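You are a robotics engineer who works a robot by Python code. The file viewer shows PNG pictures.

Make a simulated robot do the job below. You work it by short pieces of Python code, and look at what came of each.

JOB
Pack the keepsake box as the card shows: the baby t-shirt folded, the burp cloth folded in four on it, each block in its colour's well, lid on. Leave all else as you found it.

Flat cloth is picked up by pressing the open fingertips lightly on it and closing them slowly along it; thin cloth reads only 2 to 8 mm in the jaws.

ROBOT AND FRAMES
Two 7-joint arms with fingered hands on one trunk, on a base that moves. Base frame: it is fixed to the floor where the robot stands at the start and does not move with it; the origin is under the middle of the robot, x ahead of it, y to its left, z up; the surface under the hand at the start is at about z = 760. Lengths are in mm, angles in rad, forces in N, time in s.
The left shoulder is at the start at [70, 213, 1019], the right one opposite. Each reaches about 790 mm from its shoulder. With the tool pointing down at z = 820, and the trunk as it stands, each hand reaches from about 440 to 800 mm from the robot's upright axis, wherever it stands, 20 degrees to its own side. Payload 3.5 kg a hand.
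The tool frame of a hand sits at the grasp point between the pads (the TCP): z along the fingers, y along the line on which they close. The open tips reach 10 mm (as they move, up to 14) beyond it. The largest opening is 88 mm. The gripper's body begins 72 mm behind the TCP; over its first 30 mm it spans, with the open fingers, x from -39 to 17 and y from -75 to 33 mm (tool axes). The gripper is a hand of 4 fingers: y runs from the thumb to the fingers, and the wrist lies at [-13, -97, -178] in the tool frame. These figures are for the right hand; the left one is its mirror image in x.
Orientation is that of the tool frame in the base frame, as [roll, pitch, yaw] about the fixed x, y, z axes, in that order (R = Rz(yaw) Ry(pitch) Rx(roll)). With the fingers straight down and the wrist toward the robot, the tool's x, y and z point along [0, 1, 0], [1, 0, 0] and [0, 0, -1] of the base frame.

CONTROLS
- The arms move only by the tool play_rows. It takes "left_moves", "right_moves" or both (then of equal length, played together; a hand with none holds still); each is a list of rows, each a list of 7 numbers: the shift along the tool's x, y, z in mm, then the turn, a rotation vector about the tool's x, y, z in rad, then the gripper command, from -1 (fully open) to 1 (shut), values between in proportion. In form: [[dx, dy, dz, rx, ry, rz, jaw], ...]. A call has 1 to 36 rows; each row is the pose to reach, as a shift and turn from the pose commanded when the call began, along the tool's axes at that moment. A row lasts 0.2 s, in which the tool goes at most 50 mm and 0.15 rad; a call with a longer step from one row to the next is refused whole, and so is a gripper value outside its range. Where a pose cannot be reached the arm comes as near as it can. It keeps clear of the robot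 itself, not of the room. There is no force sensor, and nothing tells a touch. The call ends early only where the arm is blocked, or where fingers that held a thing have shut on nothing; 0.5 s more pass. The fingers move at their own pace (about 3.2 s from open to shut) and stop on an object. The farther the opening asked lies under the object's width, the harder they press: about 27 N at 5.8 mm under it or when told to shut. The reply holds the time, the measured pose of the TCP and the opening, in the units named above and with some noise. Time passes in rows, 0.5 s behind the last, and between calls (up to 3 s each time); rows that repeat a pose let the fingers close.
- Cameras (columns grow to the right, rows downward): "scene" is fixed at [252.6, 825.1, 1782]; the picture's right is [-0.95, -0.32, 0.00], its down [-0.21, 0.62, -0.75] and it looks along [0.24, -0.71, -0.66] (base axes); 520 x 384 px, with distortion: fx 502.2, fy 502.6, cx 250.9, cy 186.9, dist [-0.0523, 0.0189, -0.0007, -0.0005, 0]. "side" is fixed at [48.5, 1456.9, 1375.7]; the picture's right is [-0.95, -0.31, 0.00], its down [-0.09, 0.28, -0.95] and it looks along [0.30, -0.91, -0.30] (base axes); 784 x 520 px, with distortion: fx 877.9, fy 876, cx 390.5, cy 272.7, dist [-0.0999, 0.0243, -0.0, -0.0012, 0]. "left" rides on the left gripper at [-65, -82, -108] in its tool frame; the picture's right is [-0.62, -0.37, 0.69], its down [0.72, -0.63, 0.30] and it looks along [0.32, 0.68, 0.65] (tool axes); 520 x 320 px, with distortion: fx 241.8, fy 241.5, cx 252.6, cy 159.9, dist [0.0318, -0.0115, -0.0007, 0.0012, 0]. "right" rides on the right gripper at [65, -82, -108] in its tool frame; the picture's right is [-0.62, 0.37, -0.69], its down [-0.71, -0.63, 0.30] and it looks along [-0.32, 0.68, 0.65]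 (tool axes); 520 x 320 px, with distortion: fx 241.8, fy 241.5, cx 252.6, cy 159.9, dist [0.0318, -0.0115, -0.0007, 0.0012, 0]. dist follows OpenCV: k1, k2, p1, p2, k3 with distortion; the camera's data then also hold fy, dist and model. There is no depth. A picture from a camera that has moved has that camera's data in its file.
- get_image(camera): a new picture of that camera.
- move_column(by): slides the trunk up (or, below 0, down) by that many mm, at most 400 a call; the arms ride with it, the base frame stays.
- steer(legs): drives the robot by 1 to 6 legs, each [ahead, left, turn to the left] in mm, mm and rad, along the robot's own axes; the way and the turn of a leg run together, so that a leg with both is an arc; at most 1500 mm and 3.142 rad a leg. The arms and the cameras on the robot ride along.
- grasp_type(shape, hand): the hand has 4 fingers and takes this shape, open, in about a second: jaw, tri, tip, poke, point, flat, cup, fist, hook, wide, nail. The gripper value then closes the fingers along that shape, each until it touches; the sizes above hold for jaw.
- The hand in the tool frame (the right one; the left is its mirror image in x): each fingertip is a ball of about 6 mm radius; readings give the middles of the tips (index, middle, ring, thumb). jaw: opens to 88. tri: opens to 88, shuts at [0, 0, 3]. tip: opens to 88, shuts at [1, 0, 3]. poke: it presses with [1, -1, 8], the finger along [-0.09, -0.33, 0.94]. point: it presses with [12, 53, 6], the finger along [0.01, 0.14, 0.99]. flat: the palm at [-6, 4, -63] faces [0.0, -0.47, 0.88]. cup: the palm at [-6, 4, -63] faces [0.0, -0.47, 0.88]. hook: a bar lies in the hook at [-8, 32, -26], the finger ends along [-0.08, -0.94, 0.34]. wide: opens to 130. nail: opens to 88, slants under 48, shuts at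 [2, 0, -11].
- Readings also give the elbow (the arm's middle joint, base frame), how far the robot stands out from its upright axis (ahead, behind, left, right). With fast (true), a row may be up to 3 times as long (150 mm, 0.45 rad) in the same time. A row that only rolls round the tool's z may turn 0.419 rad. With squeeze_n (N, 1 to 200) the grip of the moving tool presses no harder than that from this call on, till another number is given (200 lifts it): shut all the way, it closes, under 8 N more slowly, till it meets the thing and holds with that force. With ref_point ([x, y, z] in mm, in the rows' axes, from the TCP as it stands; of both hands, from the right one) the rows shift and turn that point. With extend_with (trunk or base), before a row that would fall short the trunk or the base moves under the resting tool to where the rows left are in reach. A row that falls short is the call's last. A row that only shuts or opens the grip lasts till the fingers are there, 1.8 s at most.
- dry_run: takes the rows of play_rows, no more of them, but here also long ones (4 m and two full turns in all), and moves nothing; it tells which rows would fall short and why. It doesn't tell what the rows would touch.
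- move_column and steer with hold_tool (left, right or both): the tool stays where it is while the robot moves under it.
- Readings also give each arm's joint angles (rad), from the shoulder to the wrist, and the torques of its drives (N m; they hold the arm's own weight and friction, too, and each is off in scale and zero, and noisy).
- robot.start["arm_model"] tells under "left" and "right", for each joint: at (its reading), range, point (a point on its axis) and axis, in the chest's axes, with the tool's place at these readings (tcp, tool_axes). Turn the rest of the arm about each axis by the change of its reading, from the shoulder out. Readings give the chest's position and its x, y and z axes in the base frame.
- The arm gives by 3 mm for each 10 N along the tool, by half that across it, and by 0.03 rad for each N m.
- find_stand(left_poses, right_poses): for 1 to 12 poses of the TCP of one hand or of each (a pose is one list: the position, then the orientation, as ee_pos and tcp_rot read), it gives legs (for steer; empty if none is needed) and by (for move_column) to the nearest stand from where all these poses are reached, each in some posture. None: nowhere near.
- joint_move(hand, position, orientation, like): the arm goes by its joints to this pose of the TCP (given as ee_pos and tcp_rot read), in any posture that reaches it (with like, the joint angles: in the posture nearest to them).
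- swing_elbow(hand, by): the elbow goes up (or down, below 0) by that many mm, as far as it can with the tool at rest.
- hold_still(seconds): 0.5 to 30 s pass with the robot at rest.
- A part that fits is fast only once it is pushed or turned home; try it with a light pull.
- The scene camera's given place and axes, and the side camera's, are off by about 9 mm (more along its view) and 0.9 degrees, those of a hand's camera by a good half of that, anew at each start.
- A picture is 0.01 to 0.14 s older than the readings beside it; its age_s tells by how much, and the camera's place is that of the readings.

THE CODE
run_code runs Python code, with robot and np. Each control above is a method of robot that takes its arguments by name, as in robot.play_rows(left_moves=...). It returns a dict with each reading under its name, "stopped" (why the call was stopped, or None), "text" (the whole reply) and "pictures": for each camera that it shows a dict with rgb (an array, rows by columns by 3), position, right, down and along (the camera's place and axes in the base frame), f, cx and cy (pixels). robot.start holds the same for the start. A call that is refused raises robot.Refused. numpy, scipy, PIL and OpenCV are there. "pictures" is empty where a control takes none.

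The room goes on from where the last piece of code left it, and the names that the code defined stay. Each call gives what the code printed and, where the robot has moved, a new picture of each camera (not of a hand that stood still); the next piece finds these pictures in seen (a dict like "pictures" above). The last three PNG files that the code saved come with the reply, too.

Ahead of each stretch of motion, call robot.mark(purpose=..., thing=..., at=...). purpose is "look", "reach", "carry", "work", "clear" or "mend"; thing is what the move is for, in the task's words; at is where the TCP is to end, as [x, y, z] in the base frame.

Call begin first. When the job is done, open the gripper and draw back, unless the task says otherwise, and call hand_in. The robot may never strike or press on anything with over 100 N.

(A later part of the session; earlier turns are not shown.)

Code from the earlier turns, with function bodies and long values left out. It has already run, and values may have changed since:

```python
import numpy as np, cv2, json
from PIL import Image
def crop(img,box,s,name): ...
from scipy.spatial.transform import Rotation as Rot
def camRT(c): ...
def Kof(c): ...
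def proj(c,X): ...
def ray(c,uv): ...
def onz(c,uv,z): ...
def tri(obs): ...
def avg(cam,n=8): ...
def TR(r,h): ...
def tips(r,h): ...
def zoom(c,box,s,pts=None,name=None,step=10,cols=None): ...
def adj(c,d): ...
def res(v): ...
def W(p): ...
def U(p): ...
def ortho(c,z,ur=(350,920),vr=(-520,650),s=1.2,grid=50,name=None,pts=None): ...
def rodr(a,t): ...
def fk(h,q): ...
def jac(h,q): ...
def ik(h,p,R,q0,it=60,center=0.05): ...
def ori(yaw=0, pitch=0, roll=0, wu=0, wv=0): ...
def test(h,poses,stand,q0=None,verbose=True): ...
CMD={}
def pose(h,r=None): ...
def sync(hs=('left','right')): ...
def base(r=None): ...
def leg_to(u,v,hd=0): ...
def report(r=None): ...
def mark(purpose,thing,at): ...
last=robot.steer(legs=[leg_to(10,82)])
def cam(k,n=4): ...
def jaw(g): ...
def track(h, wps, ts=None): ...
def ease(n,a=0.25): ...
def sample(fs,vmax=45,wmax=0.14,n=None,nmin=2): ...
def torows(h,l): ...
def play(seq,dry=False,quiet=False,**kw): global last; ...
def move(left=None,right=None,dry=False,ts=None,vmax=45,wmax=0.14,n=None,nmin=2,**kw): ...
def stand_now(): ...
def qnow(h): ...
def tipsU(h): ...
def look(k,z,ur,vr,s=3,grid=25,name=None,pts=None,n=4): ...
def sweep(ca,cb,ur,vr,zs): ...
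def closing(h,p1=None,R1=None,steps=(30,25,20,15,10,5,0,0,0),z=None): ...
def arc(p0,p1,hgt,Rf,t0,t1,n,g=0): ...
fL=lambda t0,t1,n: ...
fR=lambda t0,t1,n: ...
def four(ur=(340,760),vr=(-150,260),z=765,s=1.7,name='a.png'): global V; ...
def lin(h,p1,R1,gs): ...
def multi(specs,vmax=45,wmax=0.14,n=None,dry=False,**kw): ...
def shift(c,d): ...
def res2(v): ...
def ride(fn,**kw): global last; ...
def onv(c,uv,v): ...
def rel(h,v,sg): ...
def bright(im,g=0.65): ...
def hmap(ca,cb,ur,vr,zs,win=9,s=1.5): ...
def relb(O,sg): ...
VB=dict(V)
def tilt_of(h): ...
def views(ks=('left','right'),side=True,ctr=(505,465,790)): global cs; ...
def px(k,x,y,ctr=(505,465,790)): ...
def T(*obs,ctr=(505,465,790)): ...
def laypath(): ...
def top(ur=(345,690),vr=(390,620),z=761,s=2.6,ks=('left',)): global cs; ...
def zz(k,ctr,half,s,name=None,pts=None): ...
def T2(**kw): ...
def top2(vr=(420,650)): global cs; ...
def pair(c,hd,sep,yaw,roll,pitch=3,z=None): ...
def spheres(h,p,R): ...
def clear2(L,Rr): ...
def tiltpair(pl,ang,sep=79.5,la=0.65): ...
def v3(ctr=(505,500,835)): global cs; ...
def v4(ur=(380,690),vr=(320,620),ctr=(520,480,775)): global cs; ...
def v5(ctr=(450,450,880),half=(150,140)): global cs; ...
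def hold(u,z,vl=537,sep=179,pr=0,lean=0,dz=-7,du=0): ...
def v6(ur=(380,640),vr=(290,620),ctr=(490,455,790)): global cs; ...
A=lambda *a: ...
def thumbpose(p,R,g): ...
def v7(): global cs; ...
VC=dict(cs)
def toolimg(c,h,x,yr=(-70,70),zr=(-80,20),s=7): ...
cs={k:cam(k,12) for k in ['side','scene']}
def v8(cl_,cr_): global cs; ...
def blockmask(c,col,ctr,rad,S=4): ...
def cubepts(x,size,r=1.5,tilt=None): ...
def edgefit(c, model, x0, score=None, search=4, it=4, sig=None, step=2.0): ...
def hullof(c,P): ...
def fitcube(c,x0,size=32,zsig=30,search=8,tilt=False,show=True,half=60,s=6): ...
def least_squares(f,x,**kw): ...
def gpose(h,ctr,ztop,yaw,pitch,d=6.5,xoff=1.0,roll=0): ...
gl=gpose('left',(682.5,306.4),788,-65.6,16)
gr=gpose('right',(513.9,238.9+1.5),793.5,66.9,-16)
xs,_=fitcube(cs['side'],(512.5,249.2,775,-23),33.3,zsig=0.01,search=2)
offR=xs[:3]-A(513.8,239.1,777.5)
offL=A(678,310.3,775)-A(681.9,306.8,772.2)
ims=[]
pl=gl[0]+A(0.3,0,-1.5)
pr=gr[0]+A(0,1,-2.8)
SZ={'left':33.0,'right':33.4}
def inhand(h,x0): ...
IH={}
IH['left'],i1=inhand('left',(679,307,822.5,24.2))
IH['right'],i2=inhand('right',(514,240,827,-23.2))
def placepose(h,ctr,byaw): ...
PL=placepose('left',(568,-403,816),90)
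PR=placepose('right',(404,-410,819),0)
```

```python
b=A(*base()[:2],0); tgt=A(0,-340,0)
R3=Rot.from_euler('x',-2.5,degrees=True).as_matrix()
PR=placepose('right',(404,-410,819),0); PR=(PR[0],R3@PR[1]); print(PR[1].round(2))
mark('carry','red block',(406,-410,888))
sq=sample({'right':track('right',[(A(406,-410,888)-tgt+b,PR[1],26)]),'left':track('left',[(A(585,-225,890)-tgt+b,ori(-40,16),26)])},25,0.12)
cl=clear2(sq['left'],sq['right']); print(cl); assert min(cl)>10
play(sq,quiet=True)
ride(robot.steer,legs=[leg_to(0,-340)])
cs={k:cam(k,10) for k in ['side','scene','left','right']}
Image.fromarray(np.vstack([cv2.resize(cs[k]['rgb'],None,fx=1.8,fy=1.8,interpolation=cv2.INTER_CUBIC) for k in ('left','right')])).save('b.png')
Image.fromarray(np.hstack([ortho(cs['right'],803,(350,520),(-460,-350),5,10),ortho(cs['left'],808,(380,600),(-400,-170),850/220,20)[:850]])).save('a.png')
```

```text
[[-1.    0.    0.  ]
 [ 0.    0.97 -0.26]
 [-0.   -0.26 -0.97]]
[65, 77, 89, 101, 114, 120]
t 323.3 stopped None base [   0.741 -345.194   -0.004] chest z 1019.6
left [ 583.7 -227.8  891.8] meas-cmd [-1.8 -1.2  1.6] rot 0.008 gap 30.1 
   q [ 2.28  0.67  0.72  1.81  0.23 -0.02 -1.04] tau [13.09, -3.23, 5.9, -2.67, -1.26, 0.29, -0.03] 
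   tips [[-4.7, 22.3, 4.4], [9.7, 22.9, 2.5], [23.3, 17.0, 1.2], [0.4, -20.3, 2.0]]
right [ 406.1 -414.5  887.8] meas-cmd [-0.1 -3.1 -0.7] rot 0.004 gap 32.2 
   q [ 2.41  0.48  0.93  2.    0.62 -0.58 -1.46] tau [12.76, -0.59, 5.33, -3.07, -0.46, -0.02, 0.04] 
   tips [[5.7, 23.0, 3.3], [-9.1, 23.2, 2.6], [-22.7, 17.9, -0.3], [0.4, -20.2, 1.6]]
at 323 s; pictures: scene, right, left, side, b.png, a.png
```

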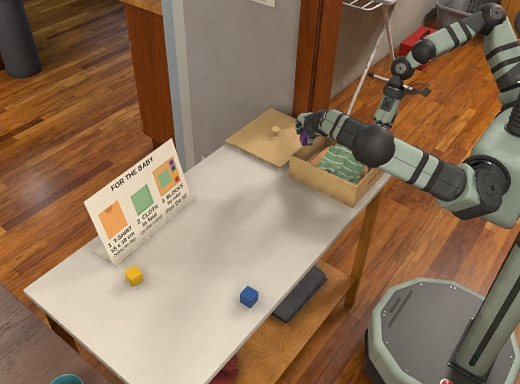

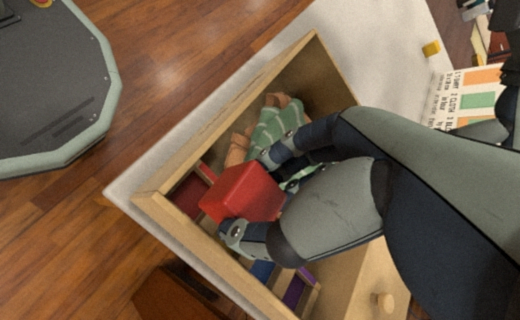

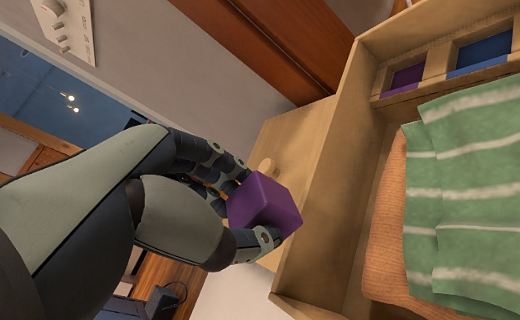

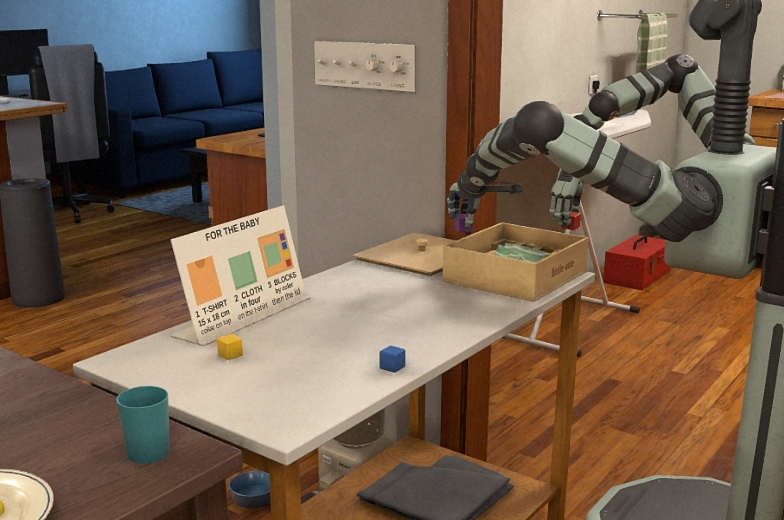

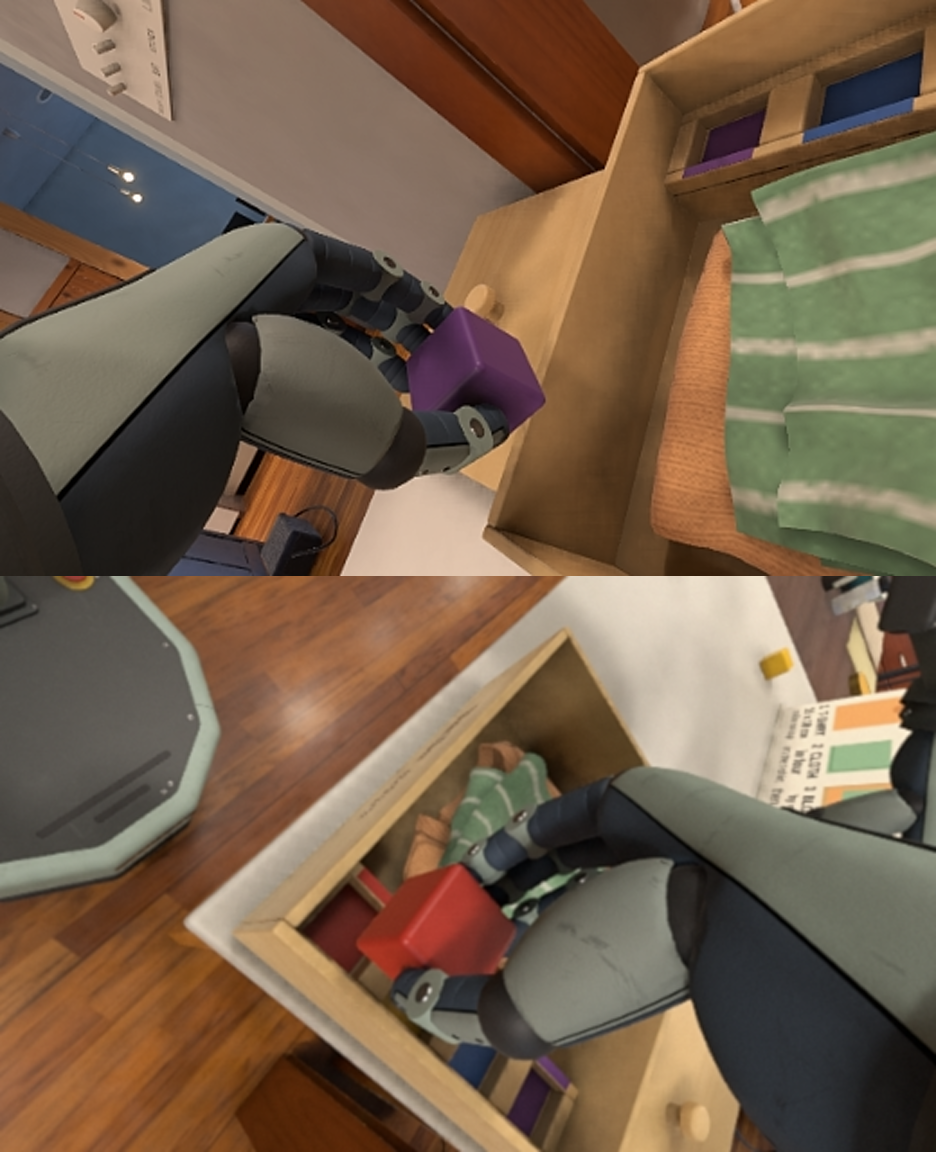

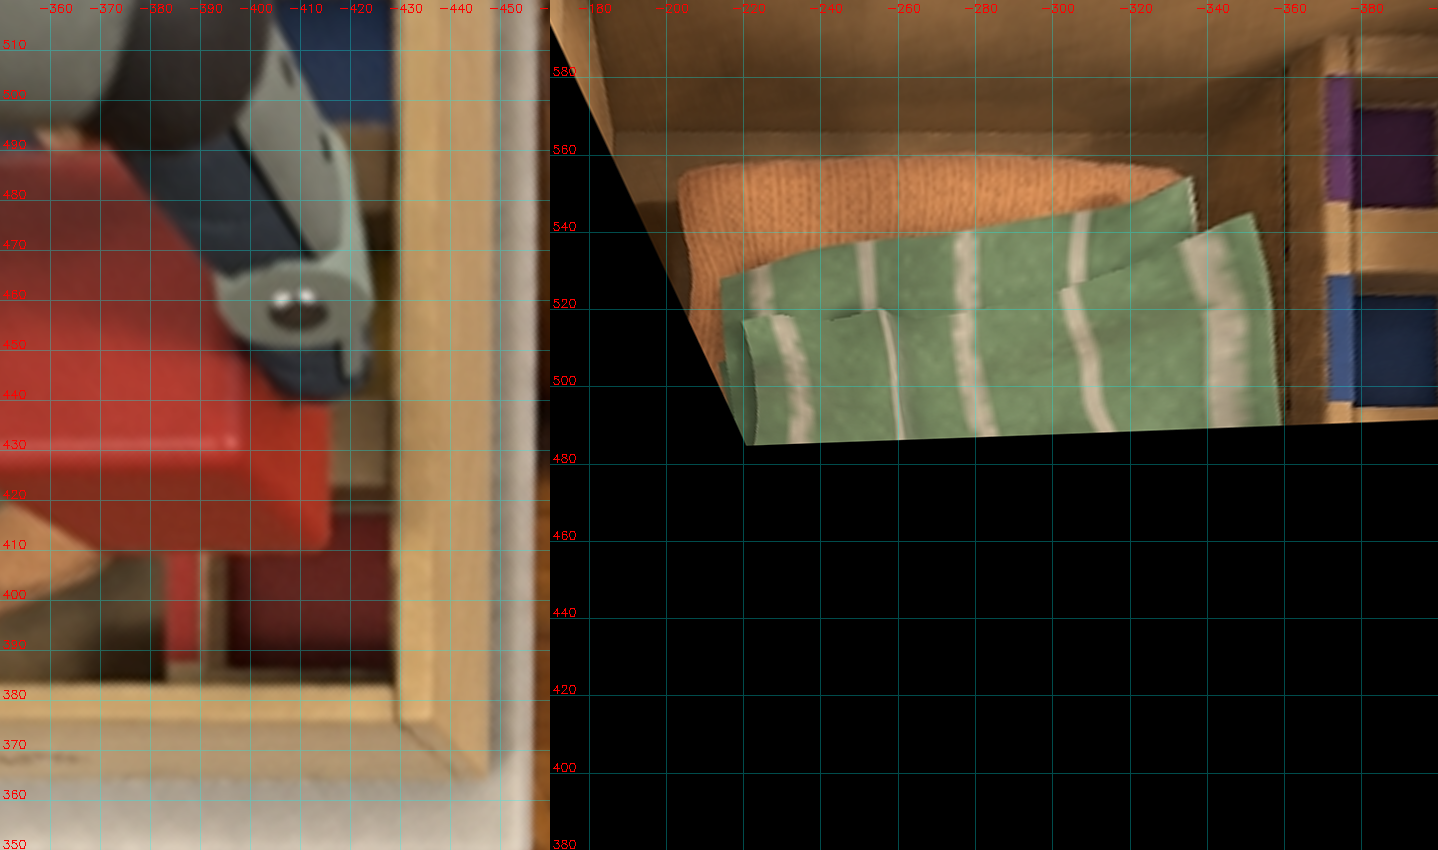

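```python
from scipy.ndimage import map_coordinates,gaussian_filter
VD=dict(cs)
BP=dict(Lu=230.,Lv=263.,t=6.,H=82.,hp=36.,pw=7.,gp=46.,w=36.,wv=36.,pit=54.,hs=38.,hf=48.,pl=35.)
def rect(u0,u1,v0,v1,z): 
    P=[(u0,v0,z),(u1,v0,z),(u1,v1,z),(u0,v1,z)]; return [(P[i],P[(i+1)%4]) for i in range(4)]
def boxmodel(b):
    a,c,t=b['Lu']/2,b['Lv']/2,b['t']; vp=-c+t+b['gp']; S=[]
    S+=rect(-a,a,-c,c,0)+rect(-a+t,a-t,-c+t,c-t,0)+rect(-a,a,-c,c,-b['H'])
    S+=[((x,y,0),(x,y,-b['H'])) for x in (-a,a) for y in (-c,c)]
    sol=[(-a,-a+t,-c,c,-b['H'],0),(a-t,a,-c,c,-b['H'],0),(-a,a,-c,-c+t,-b['H'],0),(-a,a,c-t,c,-b['H'],0),(-a,a,vp,vp+b['pw'],-b['H'],-b['hp']),(-a,a,-c,vp-b['wv'],-b['H'],-b['hs']),(-a,a,-c,c,-b['H'],-b['H']+6)]
    e=-a
    for i in range(4):
        u=(i-1.5)*b['pit']
        S+=rect(u-b['pl']/2,u+b['pl']/2,vp,vp+b['pw'],-b['hp'])+rect(u-b['w']/2,u+b['w']/2,vp-b['wv'],vp,-b['hf'])
        r=rect(u-b['w']/2,u+b['w']/2,vp-b['wv'],vp,-b['hs']); S+=[r[0],r[1],r[3]]
        sol.append((e,u-b['w']/2,-c,vp,-b['H'],-b['hs'])); e=u+b['w']/2
    sol.append((e,a,-c,vp,-b['H'],-b['hs']))
    return np.array(S,float),np.array(sol,float)
def xf(P,x): return P@(Rot.from_rotvec([x[4]/100,x[5]/100,0]).as_matrix()@Rot.from_euler('z',x[3],degrees=True).as_matrix()).T+x[:3]
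def visible(P,o,sol):
    d=P-o; lo=sol[:,[0,2,4]]+0.3; hi=sol[:,[1,3,5]]-0.3
    t0=(lo[None]-o)/d[:,None]; t1=(hi[None]-o)/d[:,None]
    tn=np.minimum(t0,t1).max(-1); tf=np.maximum(t0,t1).min(-1)
    return ~((tn<tf)&(tn<1)&(tf>0)).any(1)
def findedges(c,S,sol,x,search,gmin=14):
    if 'sm' not in c: c['sm']=gaussian_filter(c['rgb'].astype(np.float32),(0.5,0.5,0))
    sc=c['sm']; Rz=Rot.from_euler('z',x[3],degrees=True).as_matrix(); o=Rz.T@(U(np.array(c['position']))-x[:3]); out=[]
    ts=np.arange(-search-.5,search+.51,0.1)
    for i,(a,b) in enumerate(S):
        L=np.linalg.norm(b-a); ss=np.arange(2,L-1.9,2.0 if L<50 else 4.0)/L
        if not len(ss): continue
        P=a+ss[:,None]*(b-a); vis=visible(P,o,sol); uv=proj(c,W(xf(P,x))); uv2=proj(c,W(xf(P+(b-a)/L,x)))
        for s,v,q,q2 in zip(ss,vis,uv,uv2):
            if not v or not np.isfinite(q+q2).all() or q.min()<search+2 or q[0]>sc.shape[1]-search-3 or q[1]>sc.shape[0]-search-3: continue
            d=(q2-q)/np.linalg.norm(q2-q); n=np.array([d[1],-d[0]]); PP=q+ts[:,None]*n
            val=np.stack([map_coordinates(sc[...,j],[PP[:,1],PP[:,0]],order=1) for j in range(3)],1)
            g=np.linalg.norm(val[10:]-val[:-10],axis=1); k=g.argmax()
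            if g[k]<gmin or k<2 or k>len(g)-3: continue
            w=np.clip(g-0.75*g[k],0,None); w[abs(np.arange(len(g))-k)>10]=0
            out.append((i,s,*(q+n*(ts[5:-5]*w).sum()/w.sum()),*n))
    return np.array(out)
def eres(c,S,x,E):
    i=E[:,0].astype(int); P=S[i,0]+E[:,1:2]*(S[i,1]-S[i,0])
    return np.nan_to_num(((proj(c,W(xf(P,x)))-E[:,2:4])*E[:,4:6]).sum(1))
def drawmodel(c,S,sol,x,box=None,s=2):
    box=box or (0,0,c['rgb'].shape[1],c['rgb'].shape[0]); im=zoom(c,box,s,step=20)
    Rz=Rot.from_euler('z',x[3],degrees=True).as_matrix(); o=Rz.T@(U(np.array(c['position']))-x[:3])
    for a,b in S:
        P=a+np.linspace(0,1,max(3,int(np.linalg.norm(b-a)/2)))[:,None]*(b-a); P=P[visible(P,o,sol)]
        if len(P):
            for q in proj(c,W(xf(P,x))):
                if np.isfinite(q).all(): cv2.circle(im,tuple(np.round((q-box[:2])*s).astype(int)),0 if s<3 else 1,(0,255,0),-1)
    return im
def fitbox(c,x0,searches=(4,3,2,1.5),model=None,tsig=1.0):
    S,sol=model or boxmodel(BP); x=np.array(x0,float); x0=x.copy()
    for s in searches:
        E=findedges(c,S,sol,x,s)
        x=least_squares(lambda y:np.r_[eres(c,S,y,E),(y-x0)[:4]/20,y[4:]/tsig],x,loss='cauchy',f_scale=0.4).x
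    r=eres(c,S,x,E); print('box',x.round(2),len(E),'inl %.2f'%(abs(r)<0.5).mean()); return x
IM=[VD['left'],VD['right'],VC['left'],VC['right'],VB['left'],VB['right']]
XS=[fitbox(c,(488,-308,840,0,0,0) if i%2==0 else (485,-314,842,0,0,0)) for i,c in enumerate(IM)]
S,sol=boxmodel(BP)
Image.fromarray(np.vstack([np.hstack([drawmodel(IM[i+j],S,sol,XS[i+j],s=1.8) for j in (0,1)]) for i in (0,2,4)])).save('a.png')
```

```text
box [ 491.77 -302.44  843.3    -2.63   -3.39    5.7 ] 223 inl 0.76
box [ 485.48 -313.93  841.49   -0.15    1.51   -2.91] 471 inl 0.62
box [ 486.58 -304.42  839.61    0.75   -1.51   -1.16] 407 inl 0.62
box [ 484.04 -313.16  843.9    -0.13    0.42   -0.88] 376 inl 0.69
box [ 489.83 -305.09  838.99   -0.67    0.05    1.08] 431 inl 0.58
box [ 485.56 -308.45  848.62   -1.06   -1.54    4.87] 338 inl 0.81
at 323 s; pictures: a.png
```

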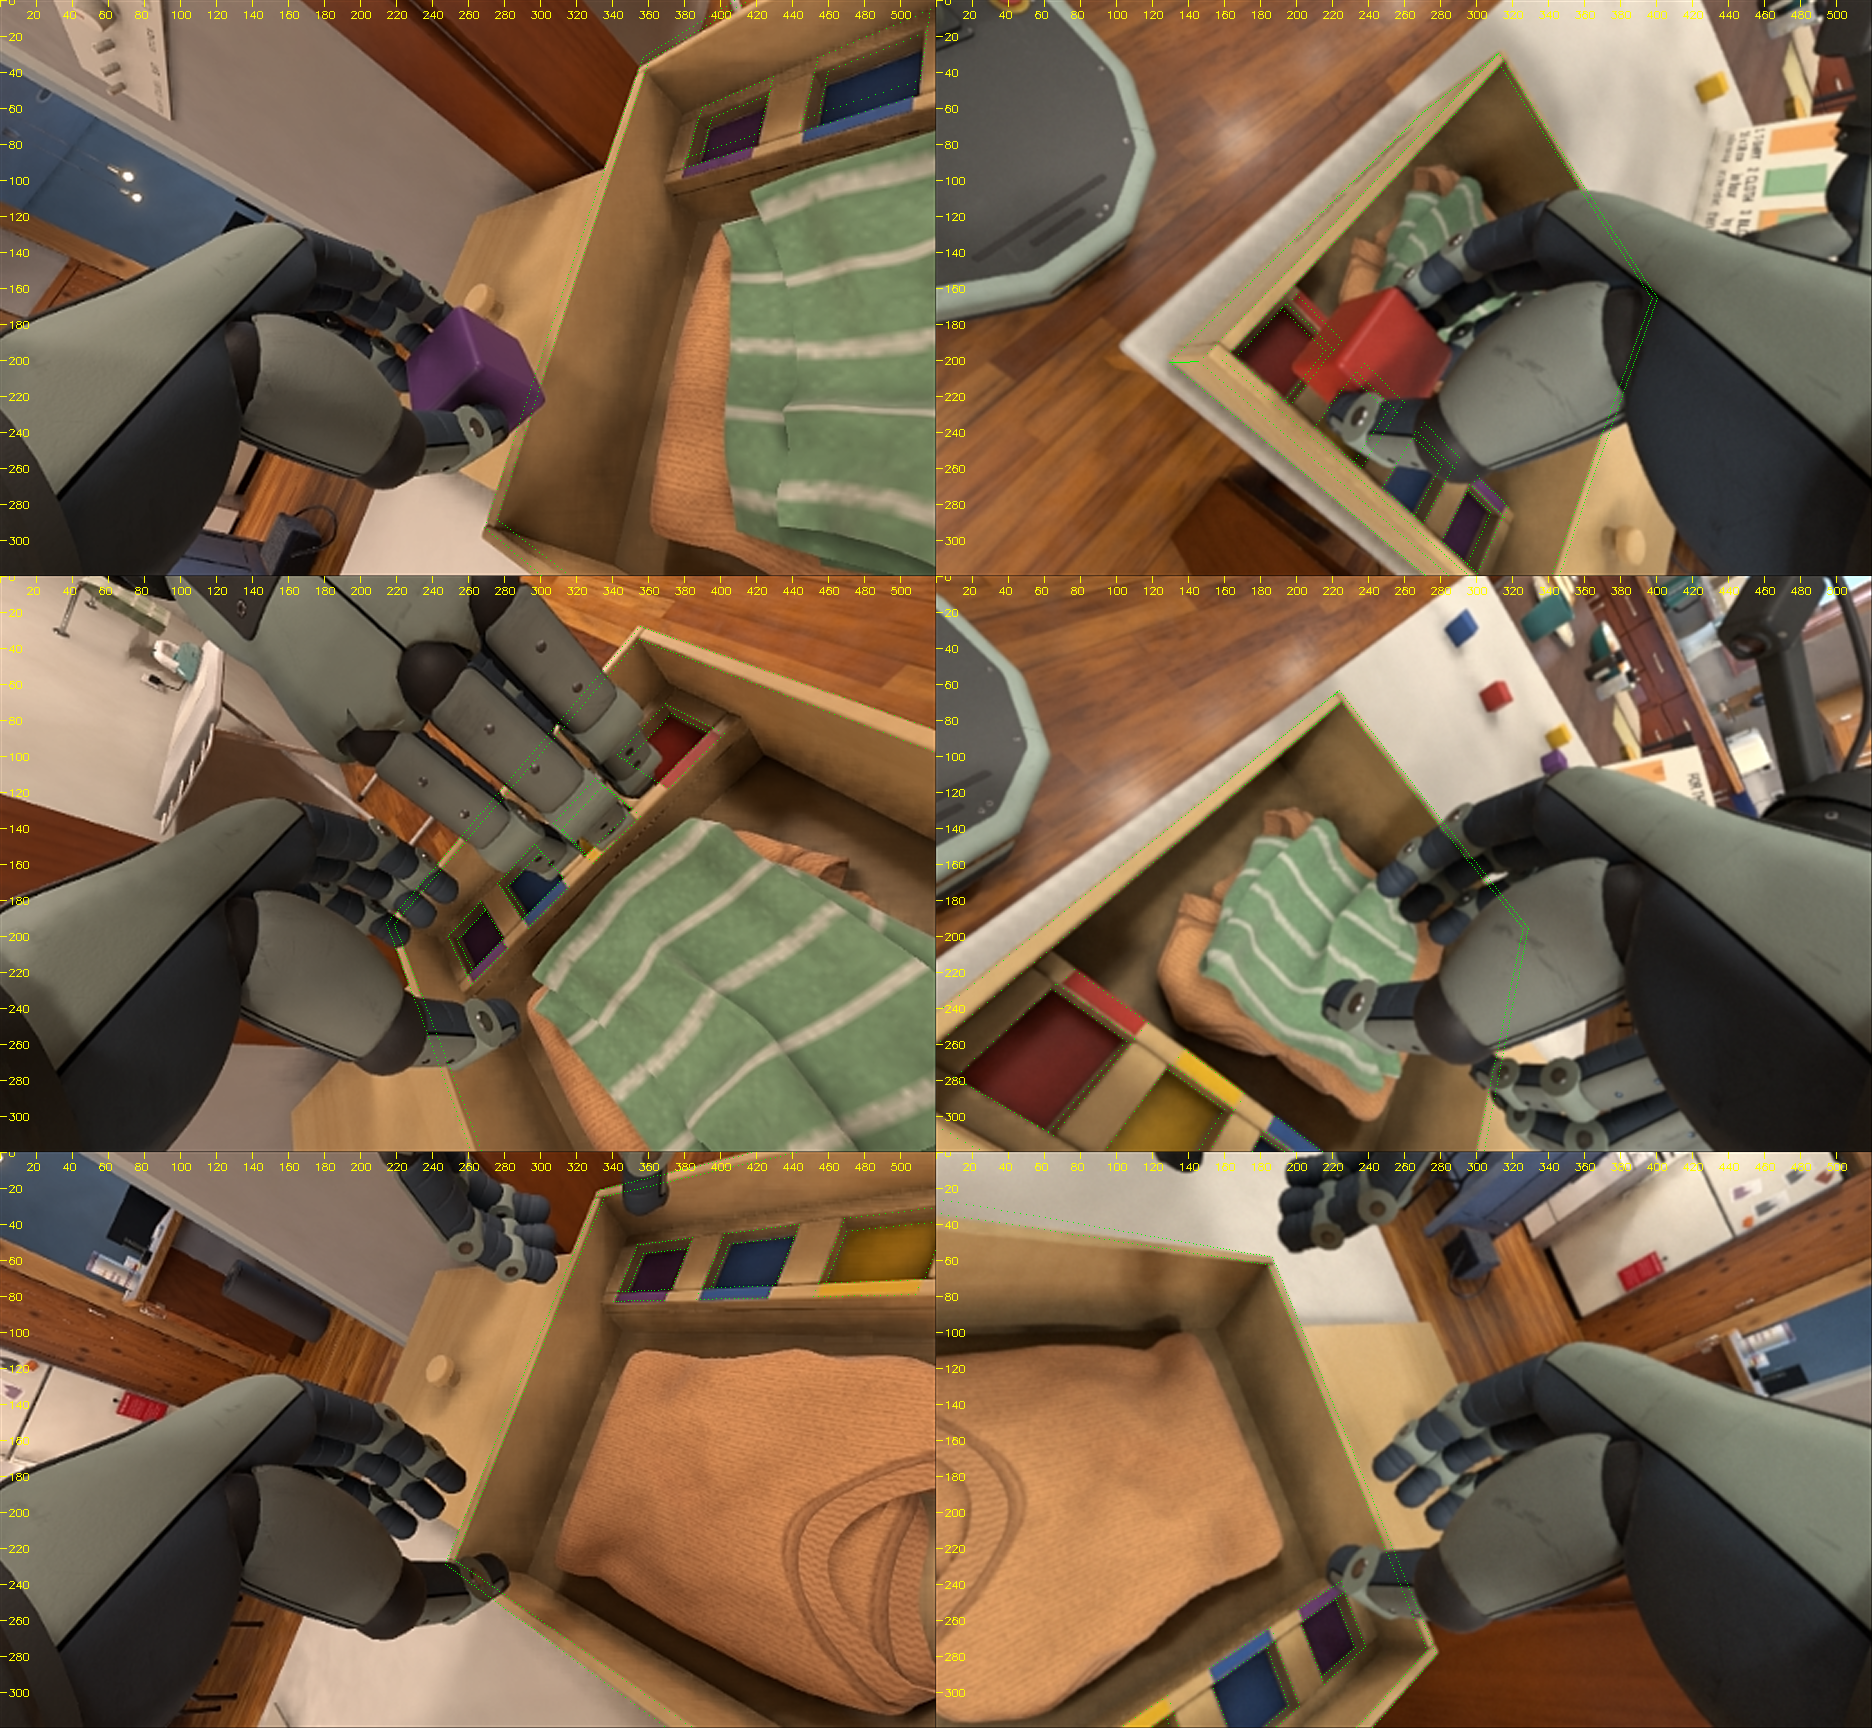

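```python
IM=[VD['left'],VD['right'],VC['left'],VC['right'],VB['left'],VB['right'],VC['side'],VC['scene']]
X0=np.array([(488,-307,839,0.3,0,0),(485,-314,842,0.3,0,0)]*3+[(488,-308,840,0.3,0,0)]*2,float)
XS=X0.copy(); keys=list(BP); b0=np.array([BP[k] for k in keys]); bb=b0.copy()
for srch in (5,4,3,2.5,2,1.5,1.5):
    S,sol=boxmodel(dict(zip(keys,bb))); ES=[findedges(c,S,sol,x,srch if i<6 else min(srch,1.5)) for i,(c,x) in enumerate(zip(IM,XS))]
    def res(y):
        b=y[:len(keys)]; xs=y[len(keys):].reshape(-1,6); S,_=boxmodel(dict(zip(keys,b)))
        return np.concatenate([eres(c,S,x,E) for c,x,E in zip(IM,xs,ES)]+[(b-b0)/4,((xs-X0)[:,:3]/3).ravel(),(xs[:,3]-xs[:,3].mean())*3,(xs[:,4:]*4).ravel()])
    n=sum(len(E) for E in ES)
    def loss(z):
        r=np.empty((3,len(z))); f=0.16; t=1+z/f
        r[0]=f*np.log(t); r[1]=1/t; r[2]=-1/(f*t*t); r[0,n:]=z[n:]; r[1,n:]=1; r[2,n:]=0; return r
    y=least_squares(res,np.r_[bb,XS.ravel()],loss=loss,max_nfev=15).x; bb=y[:len(keys)]; XS=y[len(keys):].reshape(-1,6)
BP=dict(zip(keys,bb)); print({k:round(v,1) for k,v in BP.items()}); print(XS.round(2))
S,sol=boxmodel(BP); print([round((abs(eres(c,S,x,E))<0.5).mean(),2) for c,x,E in zip(IM,XS,ES)])
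Image.fromarray(np.vstack([np.hstack([drawmodel(IM[i+j],S,sol,XS[i+j],s=1.8) for j in (0,1)]) for i in (0,2,4)])).save('a.png')
```

```text
{'Lu': np.float64(231.4), 'Lv': np.float64(262.7), 't': np.float64(5.6), 'H': np.float64(85.2), 'hp': np.float64(38.7), 'pw': np.float64(7.5), 'gp': np.float64(45.7), 'w': np.float64(36.4), 'wv': np.float64(36.6), 'pit': np.float64(54.0), 'hs': np.float64(39.7), 'hf': np.float64(51.4), 'pl': np.float64(34.0)}
[[ 488.43 -305.32  839.22   -0.07    0.13    0.14]
 [ 485.44 -312.36  843.78   -0.25   -0.44    0.11]
 [ 488.52 -306.4   840.67    0.12   -0.03    0.2 ]
 [ 484.98 -312.03  843.06   -0.23    0.02    0.02]
 [ 488.51 -305.86  839.35    0.04    0.11    0.16]
 [ 484.56 -311.33  843.66   -0.02   -0.25    0.04]
 [ 487.59 -307.68  840.73   -0.05   -0.01   -0.07]
 [ 488.32 -309.09  839.74    0.03    0.07    0.08]]
[np.float64(0.79), np.float64(0.73), np.float64(0.75), np.float64(0.81), np.float64(0.83), np.float64(0.9), np.float64(0.64), np.float64(0.74)]
at 323 s; pictures: a.png
```

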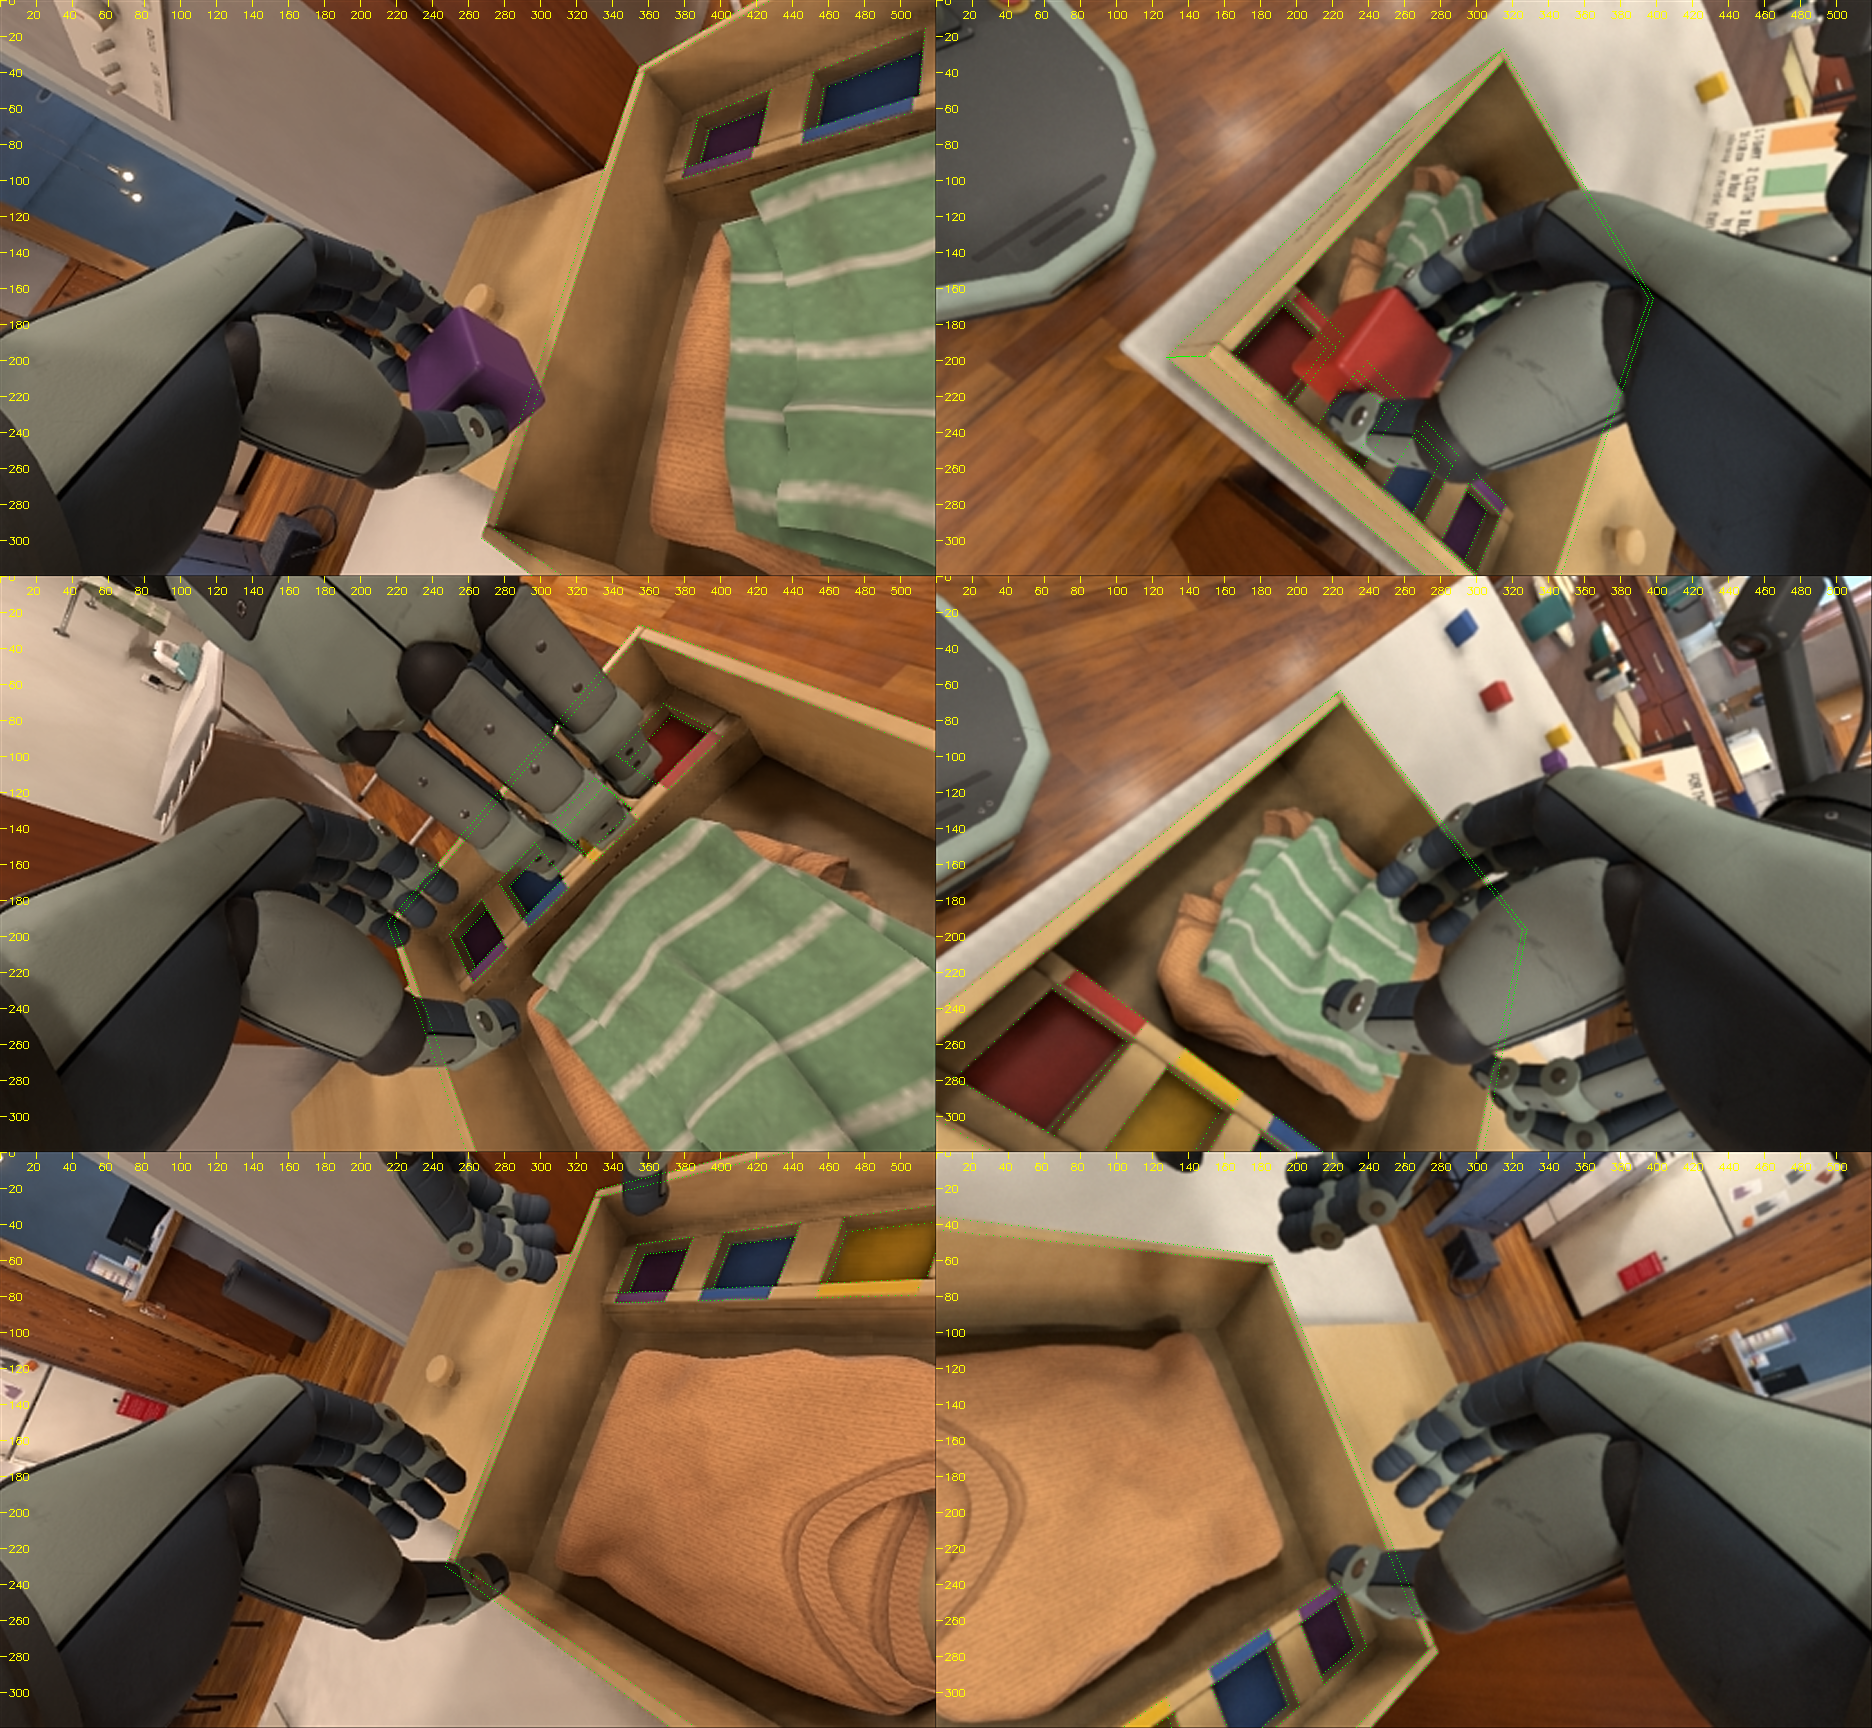

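```python
XB={'left':XS[0].copy(),'right':XS[1].copy()}
WI={'red':0,'yellow':1,'blue':2,'purple':3}
def well(h,col):
    b=BP; return xf(A((WI[col]-1.5)*b['pit'],-b['Lv']/2+b['t']+b['gp']-b['wv']/2,-b['hs']),XB[h])
def blocknow(h):
    p,R=pose(h); t,Rtb=IH[h]; Rb=R@Rtb; yaw=np.degrees(np.arctan2(Rb[1,0],Rb[0,0])); return p+R@t,Rb,yaw
def refit(h,box=True):
    global cs
    cs[h]=cam(h,10); c,Rb,yaw=blocknow(h)
    tl=Rot.from_matrix(Rb@Rot.from_euler('z',-yaw,degrees=True).as_matrix()).as_rotvec()
    cc=cs[h]; model=lambda x:hullof(cc,cubepts(x,SZ[h],tilt=x[4:6]/100))
    x,Q,q=edgefit(cc,model,np.r_[c,yaw,tl[:2]*100],cc['rgb'].astype(np.float32),2.5,4,[2,2,2,2,3,3],step=1.0)
    Rb=Rot.from_rotvec([x[4]/100,x[5]/100,0]).as_matrix()@Rot.from_euler('z',x[3],degrees=True).as_matrix(); p,R=pose(h)
    print('in hand',IH[h][0].round(1),'->',(R.T@(x[:3]-p)).round(1),'inl %.2f'%q); IH[h]=(R.T@(x[:3]-p),R.T@Rb)
    if box: XB[h]=fitbox(cc,XB[h],(3,2,1.5),tsig=0.25)
    pp=proj(cc,W(x[None,:3]))[0]; bx=(int(pp[0]-95),int(pp[1]-80),int(pp[0]+95),int(pp[1]+80)); S,sol=boxmodel(BP)
    im=drawmodel(cc,S,sol,XB[h],bx,5); cv2.polylines(im,[np.round((model(x)-bx[:2])*5).astype(np.int32)],True,(0,255,255),1)
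    bot=x[:3]-Rb[:,2]*16.6; print('block',x[:3].round(1),'yaw %.1f'%x[3],'tilt',np.degrees(x[4:]/100).round(1),'bottom',bot.round(1)); return im,bot
def aim(h,col,byaw,tilt,off,e):
    # tilt: rotation vector (deg) of the block; off: shift of its bottom centre from the well centre; e: depth of that centre
    Rb=Rot.from_rotvec(np.radians(tilt)).as_matrix()@Rot.from_euler('z',byaw+XB[h][3],degrees=True).as_matrix()
    c=well(h,col)+A(off[0],off[1],-e)+Rb[:,2]*16.6; t,Rtb=IH[h]; R=Rb@Rtb.T
    return c-R@t,R
def comp(h,p,R):
    pm,Rm=pose(h); return p-(pm-CMD[h][0]),R
im,bot=refit('right'); print(well('right','red').round(1))
P=aim('right','red',0,(-6,0,0),(0,0.5),-12); print(P[0])
mark('carry','red block',P[0]+A(0,0,-15))
Pc=comp('right',*P)
move(right=[(Pc[0]+A(0,1,28),P[1],26),(Pc[0],P[1],26)],ts=[0.5,1],vmax=14)
im,bot=refit('right'); print((bot-well('right','red')).round(1))
Image.fromarray(im).save('a.png')
cs['side']=cam('side',8); cs['scene']=cam('scene',8)
Image.fromarray(np.hstack([zz('scene',(406,-408,825),(28,28),13),zz('side',(406,-408,835),(28,28),13)])).save('b.png')
```

```text
in hand [2.3 0.3 3.2] -> [ 2.  -0.5  2.2] inl 0.80
box [ 485.33 -312.05  843.99   -0.31   -1.09    0.58] 536 inl 0.82
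block [ 404.1 -415.6  885.8] yaw -0.8 tilt [-2.6 -0.9] bottom [ 404.4 -416.3  869.2]
[ 403.6 -410.4  805.9]
[ 405.661 -406.93   836.314]
rows 6
t 324.8 stopped None base [   0.773 -345.288   -0.004] chest z 1019.7
left [ 583.4 -228.8  892.1] meas-cmd [-2.  -2.2  1.9] rot 0.010 gap 30.4 
   q [ 2.28  0.67  0.72  1.81  0.23 -0.02 -1.04] tau [13.5, -2.99, 5.75, -2.51, -1.21, 0.24, -0.02] 
   tips [[-4.7, 22.3, 4.4], [9.7, 22.9, 2.5], [23.3, 17.0, 1.2], [-0.7, -21.8, 1.6]]
right [ 406.2 -407.6  835.6] meas-cmd [ 0.5 -3.7 -1.4] rot 0.007 gap 32.2 
   q [ 2.31  0.38  0.88  1.99  0.6  -0.47 -1.46] tau [12.7, 0.19, 5.26, -2.96, -0.51, 0.04, -0.02] 
   tips [[5.7, 23.0, 3.3], [-9.1, 23.2, 2.6], [-22.7, 17.9, -0.3], [0.4, -20.2, 1.6]]
in hand [ 2.  -0.5  2.2] -> [ 2.3 -0.8  1.7] inl 0.77
box [ 485.33 -311.75  844.81   -0.29   -1.02    0.33] 494 inl 0.82
block [ 403.9 -408.9  834.3] yaw -0.0 tilt [-5.6  0.1] bottom [ 403.9 -410.5  817.8]
[ 0.2 -0.4 11.3]
at 325 s; pictures: scene, right, side, a.png, b.png
```

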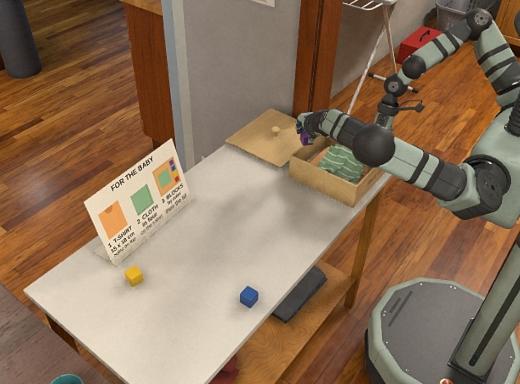

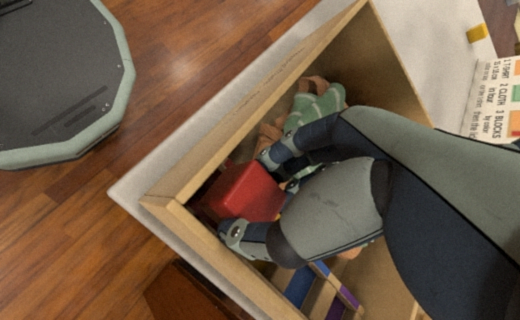

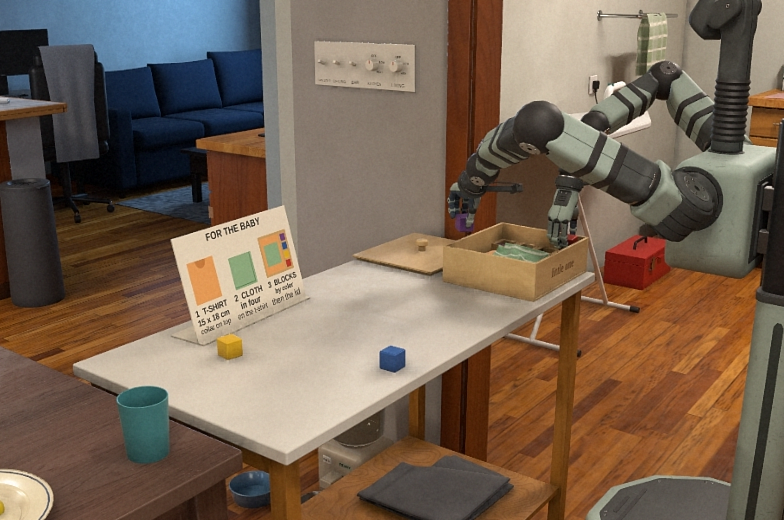

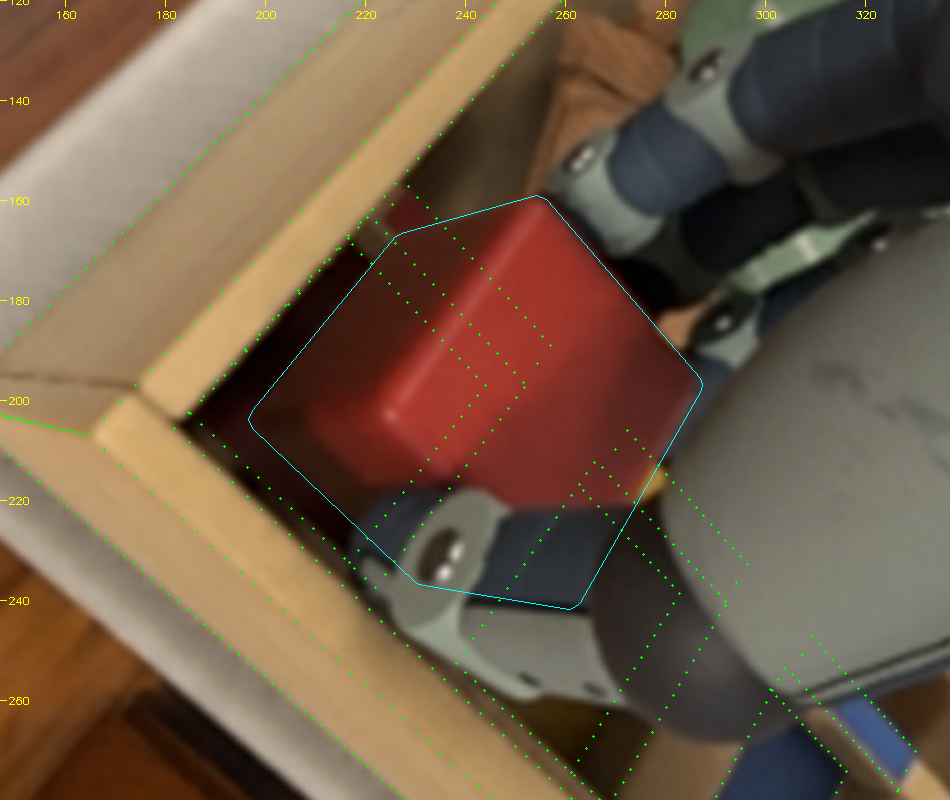

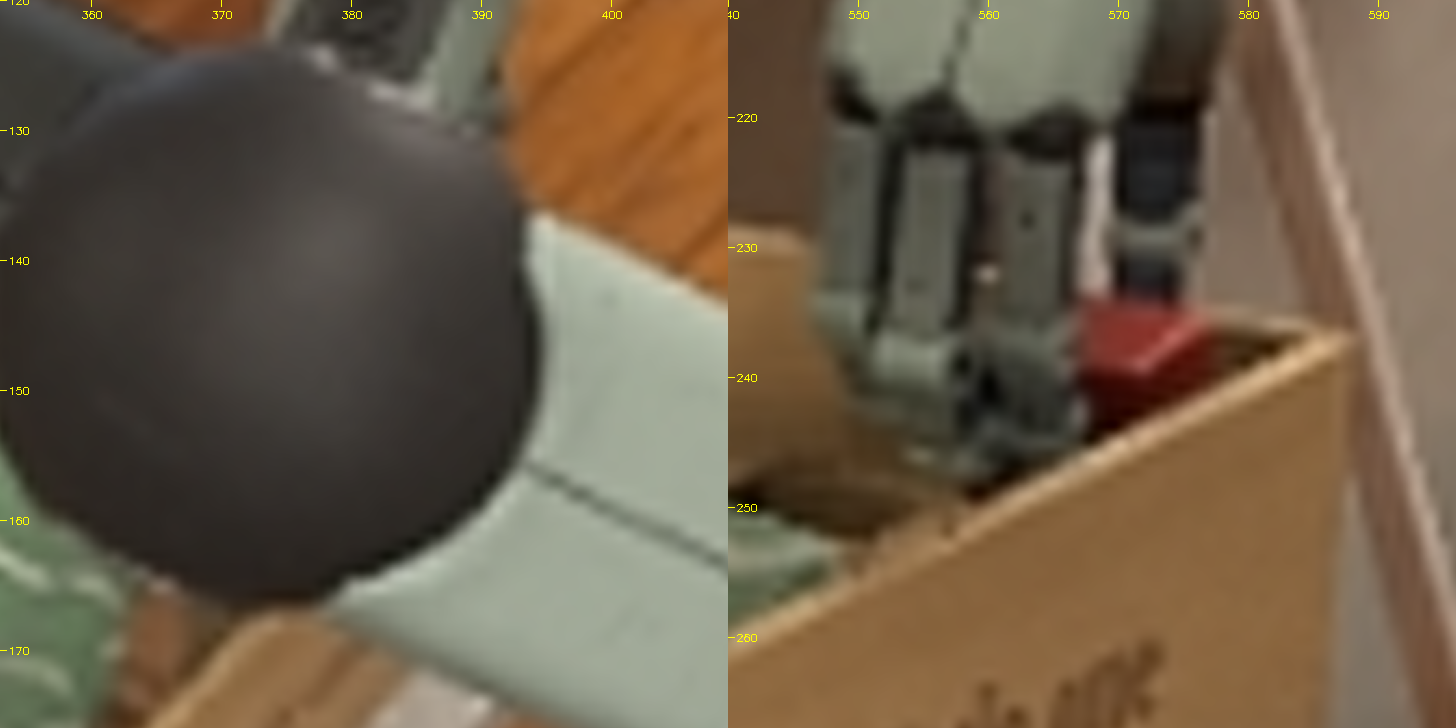

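```python
p,R=CMD['right']
mark('carry','red block',p+A(0,0,-14))
play({'right':[(p+A(-0.1,0.3,-d),R,26) for d in (4,8,11.5,14)]})
IH0=IH['right']; im,bot=refit('right'); print((bot-well('right','red')).round(1)); Image.fromarray(im).save('a.png')
```

```text
rows 4
t 326.0 stopped None base [   0.773 -345.288   -0.004] chest z 1019.8
left [ 583.4 -228.3  892.2] meas-cmd [-2.1 -1.8  2. ] rot 0.010 gap 32.0 
   q [ 2.28  0.67  0.72  1.81  0.23 -0.02 -1.04] tau [12.94, -3.4, 5.86, -2.8, -1.23, 0.27, -0.01] 
   tips [[-5.6, 21.2, 2.5], [9.7, 22.9, 2.5], [23.3, 17.0, 1.2], [0.1, -21.7, 1.8]]
right [ 405.7 -407.1  823.1] meas-cmd [ 0.1 -3.5  0.1] rot 0.006 gap 32.2 
   q [ 2.28  0.37  0.87  2.    0.58 -0.43 -1.47] tau [12.85, -0.35, 4.49, -2.55, -0.2, 0.04, 0.01] 
   tips [[5.7, 23.0, 3.3], [-9.1, 23.2, 2.6], [-22.7, 17.9, -0.3], [0.4, -20.2, 1.6]]
in hand [ 2.3 -0.8  1.7] -> [ 3.6 -2.2 -0.2] inl 0.79
box [ 485.21 -311.68  844.99   -0.33   -1.13    0.38] 464 inl 0.80
block [ 402.2 -409.1  824. ] yaw -0.8 tilt [-3.3 -2.6] bottom [ 402.9 -410.1  807.4]
[-0.6 -0.1  0.7]
at 326 s; pictures: scene, right, side, a.png
```

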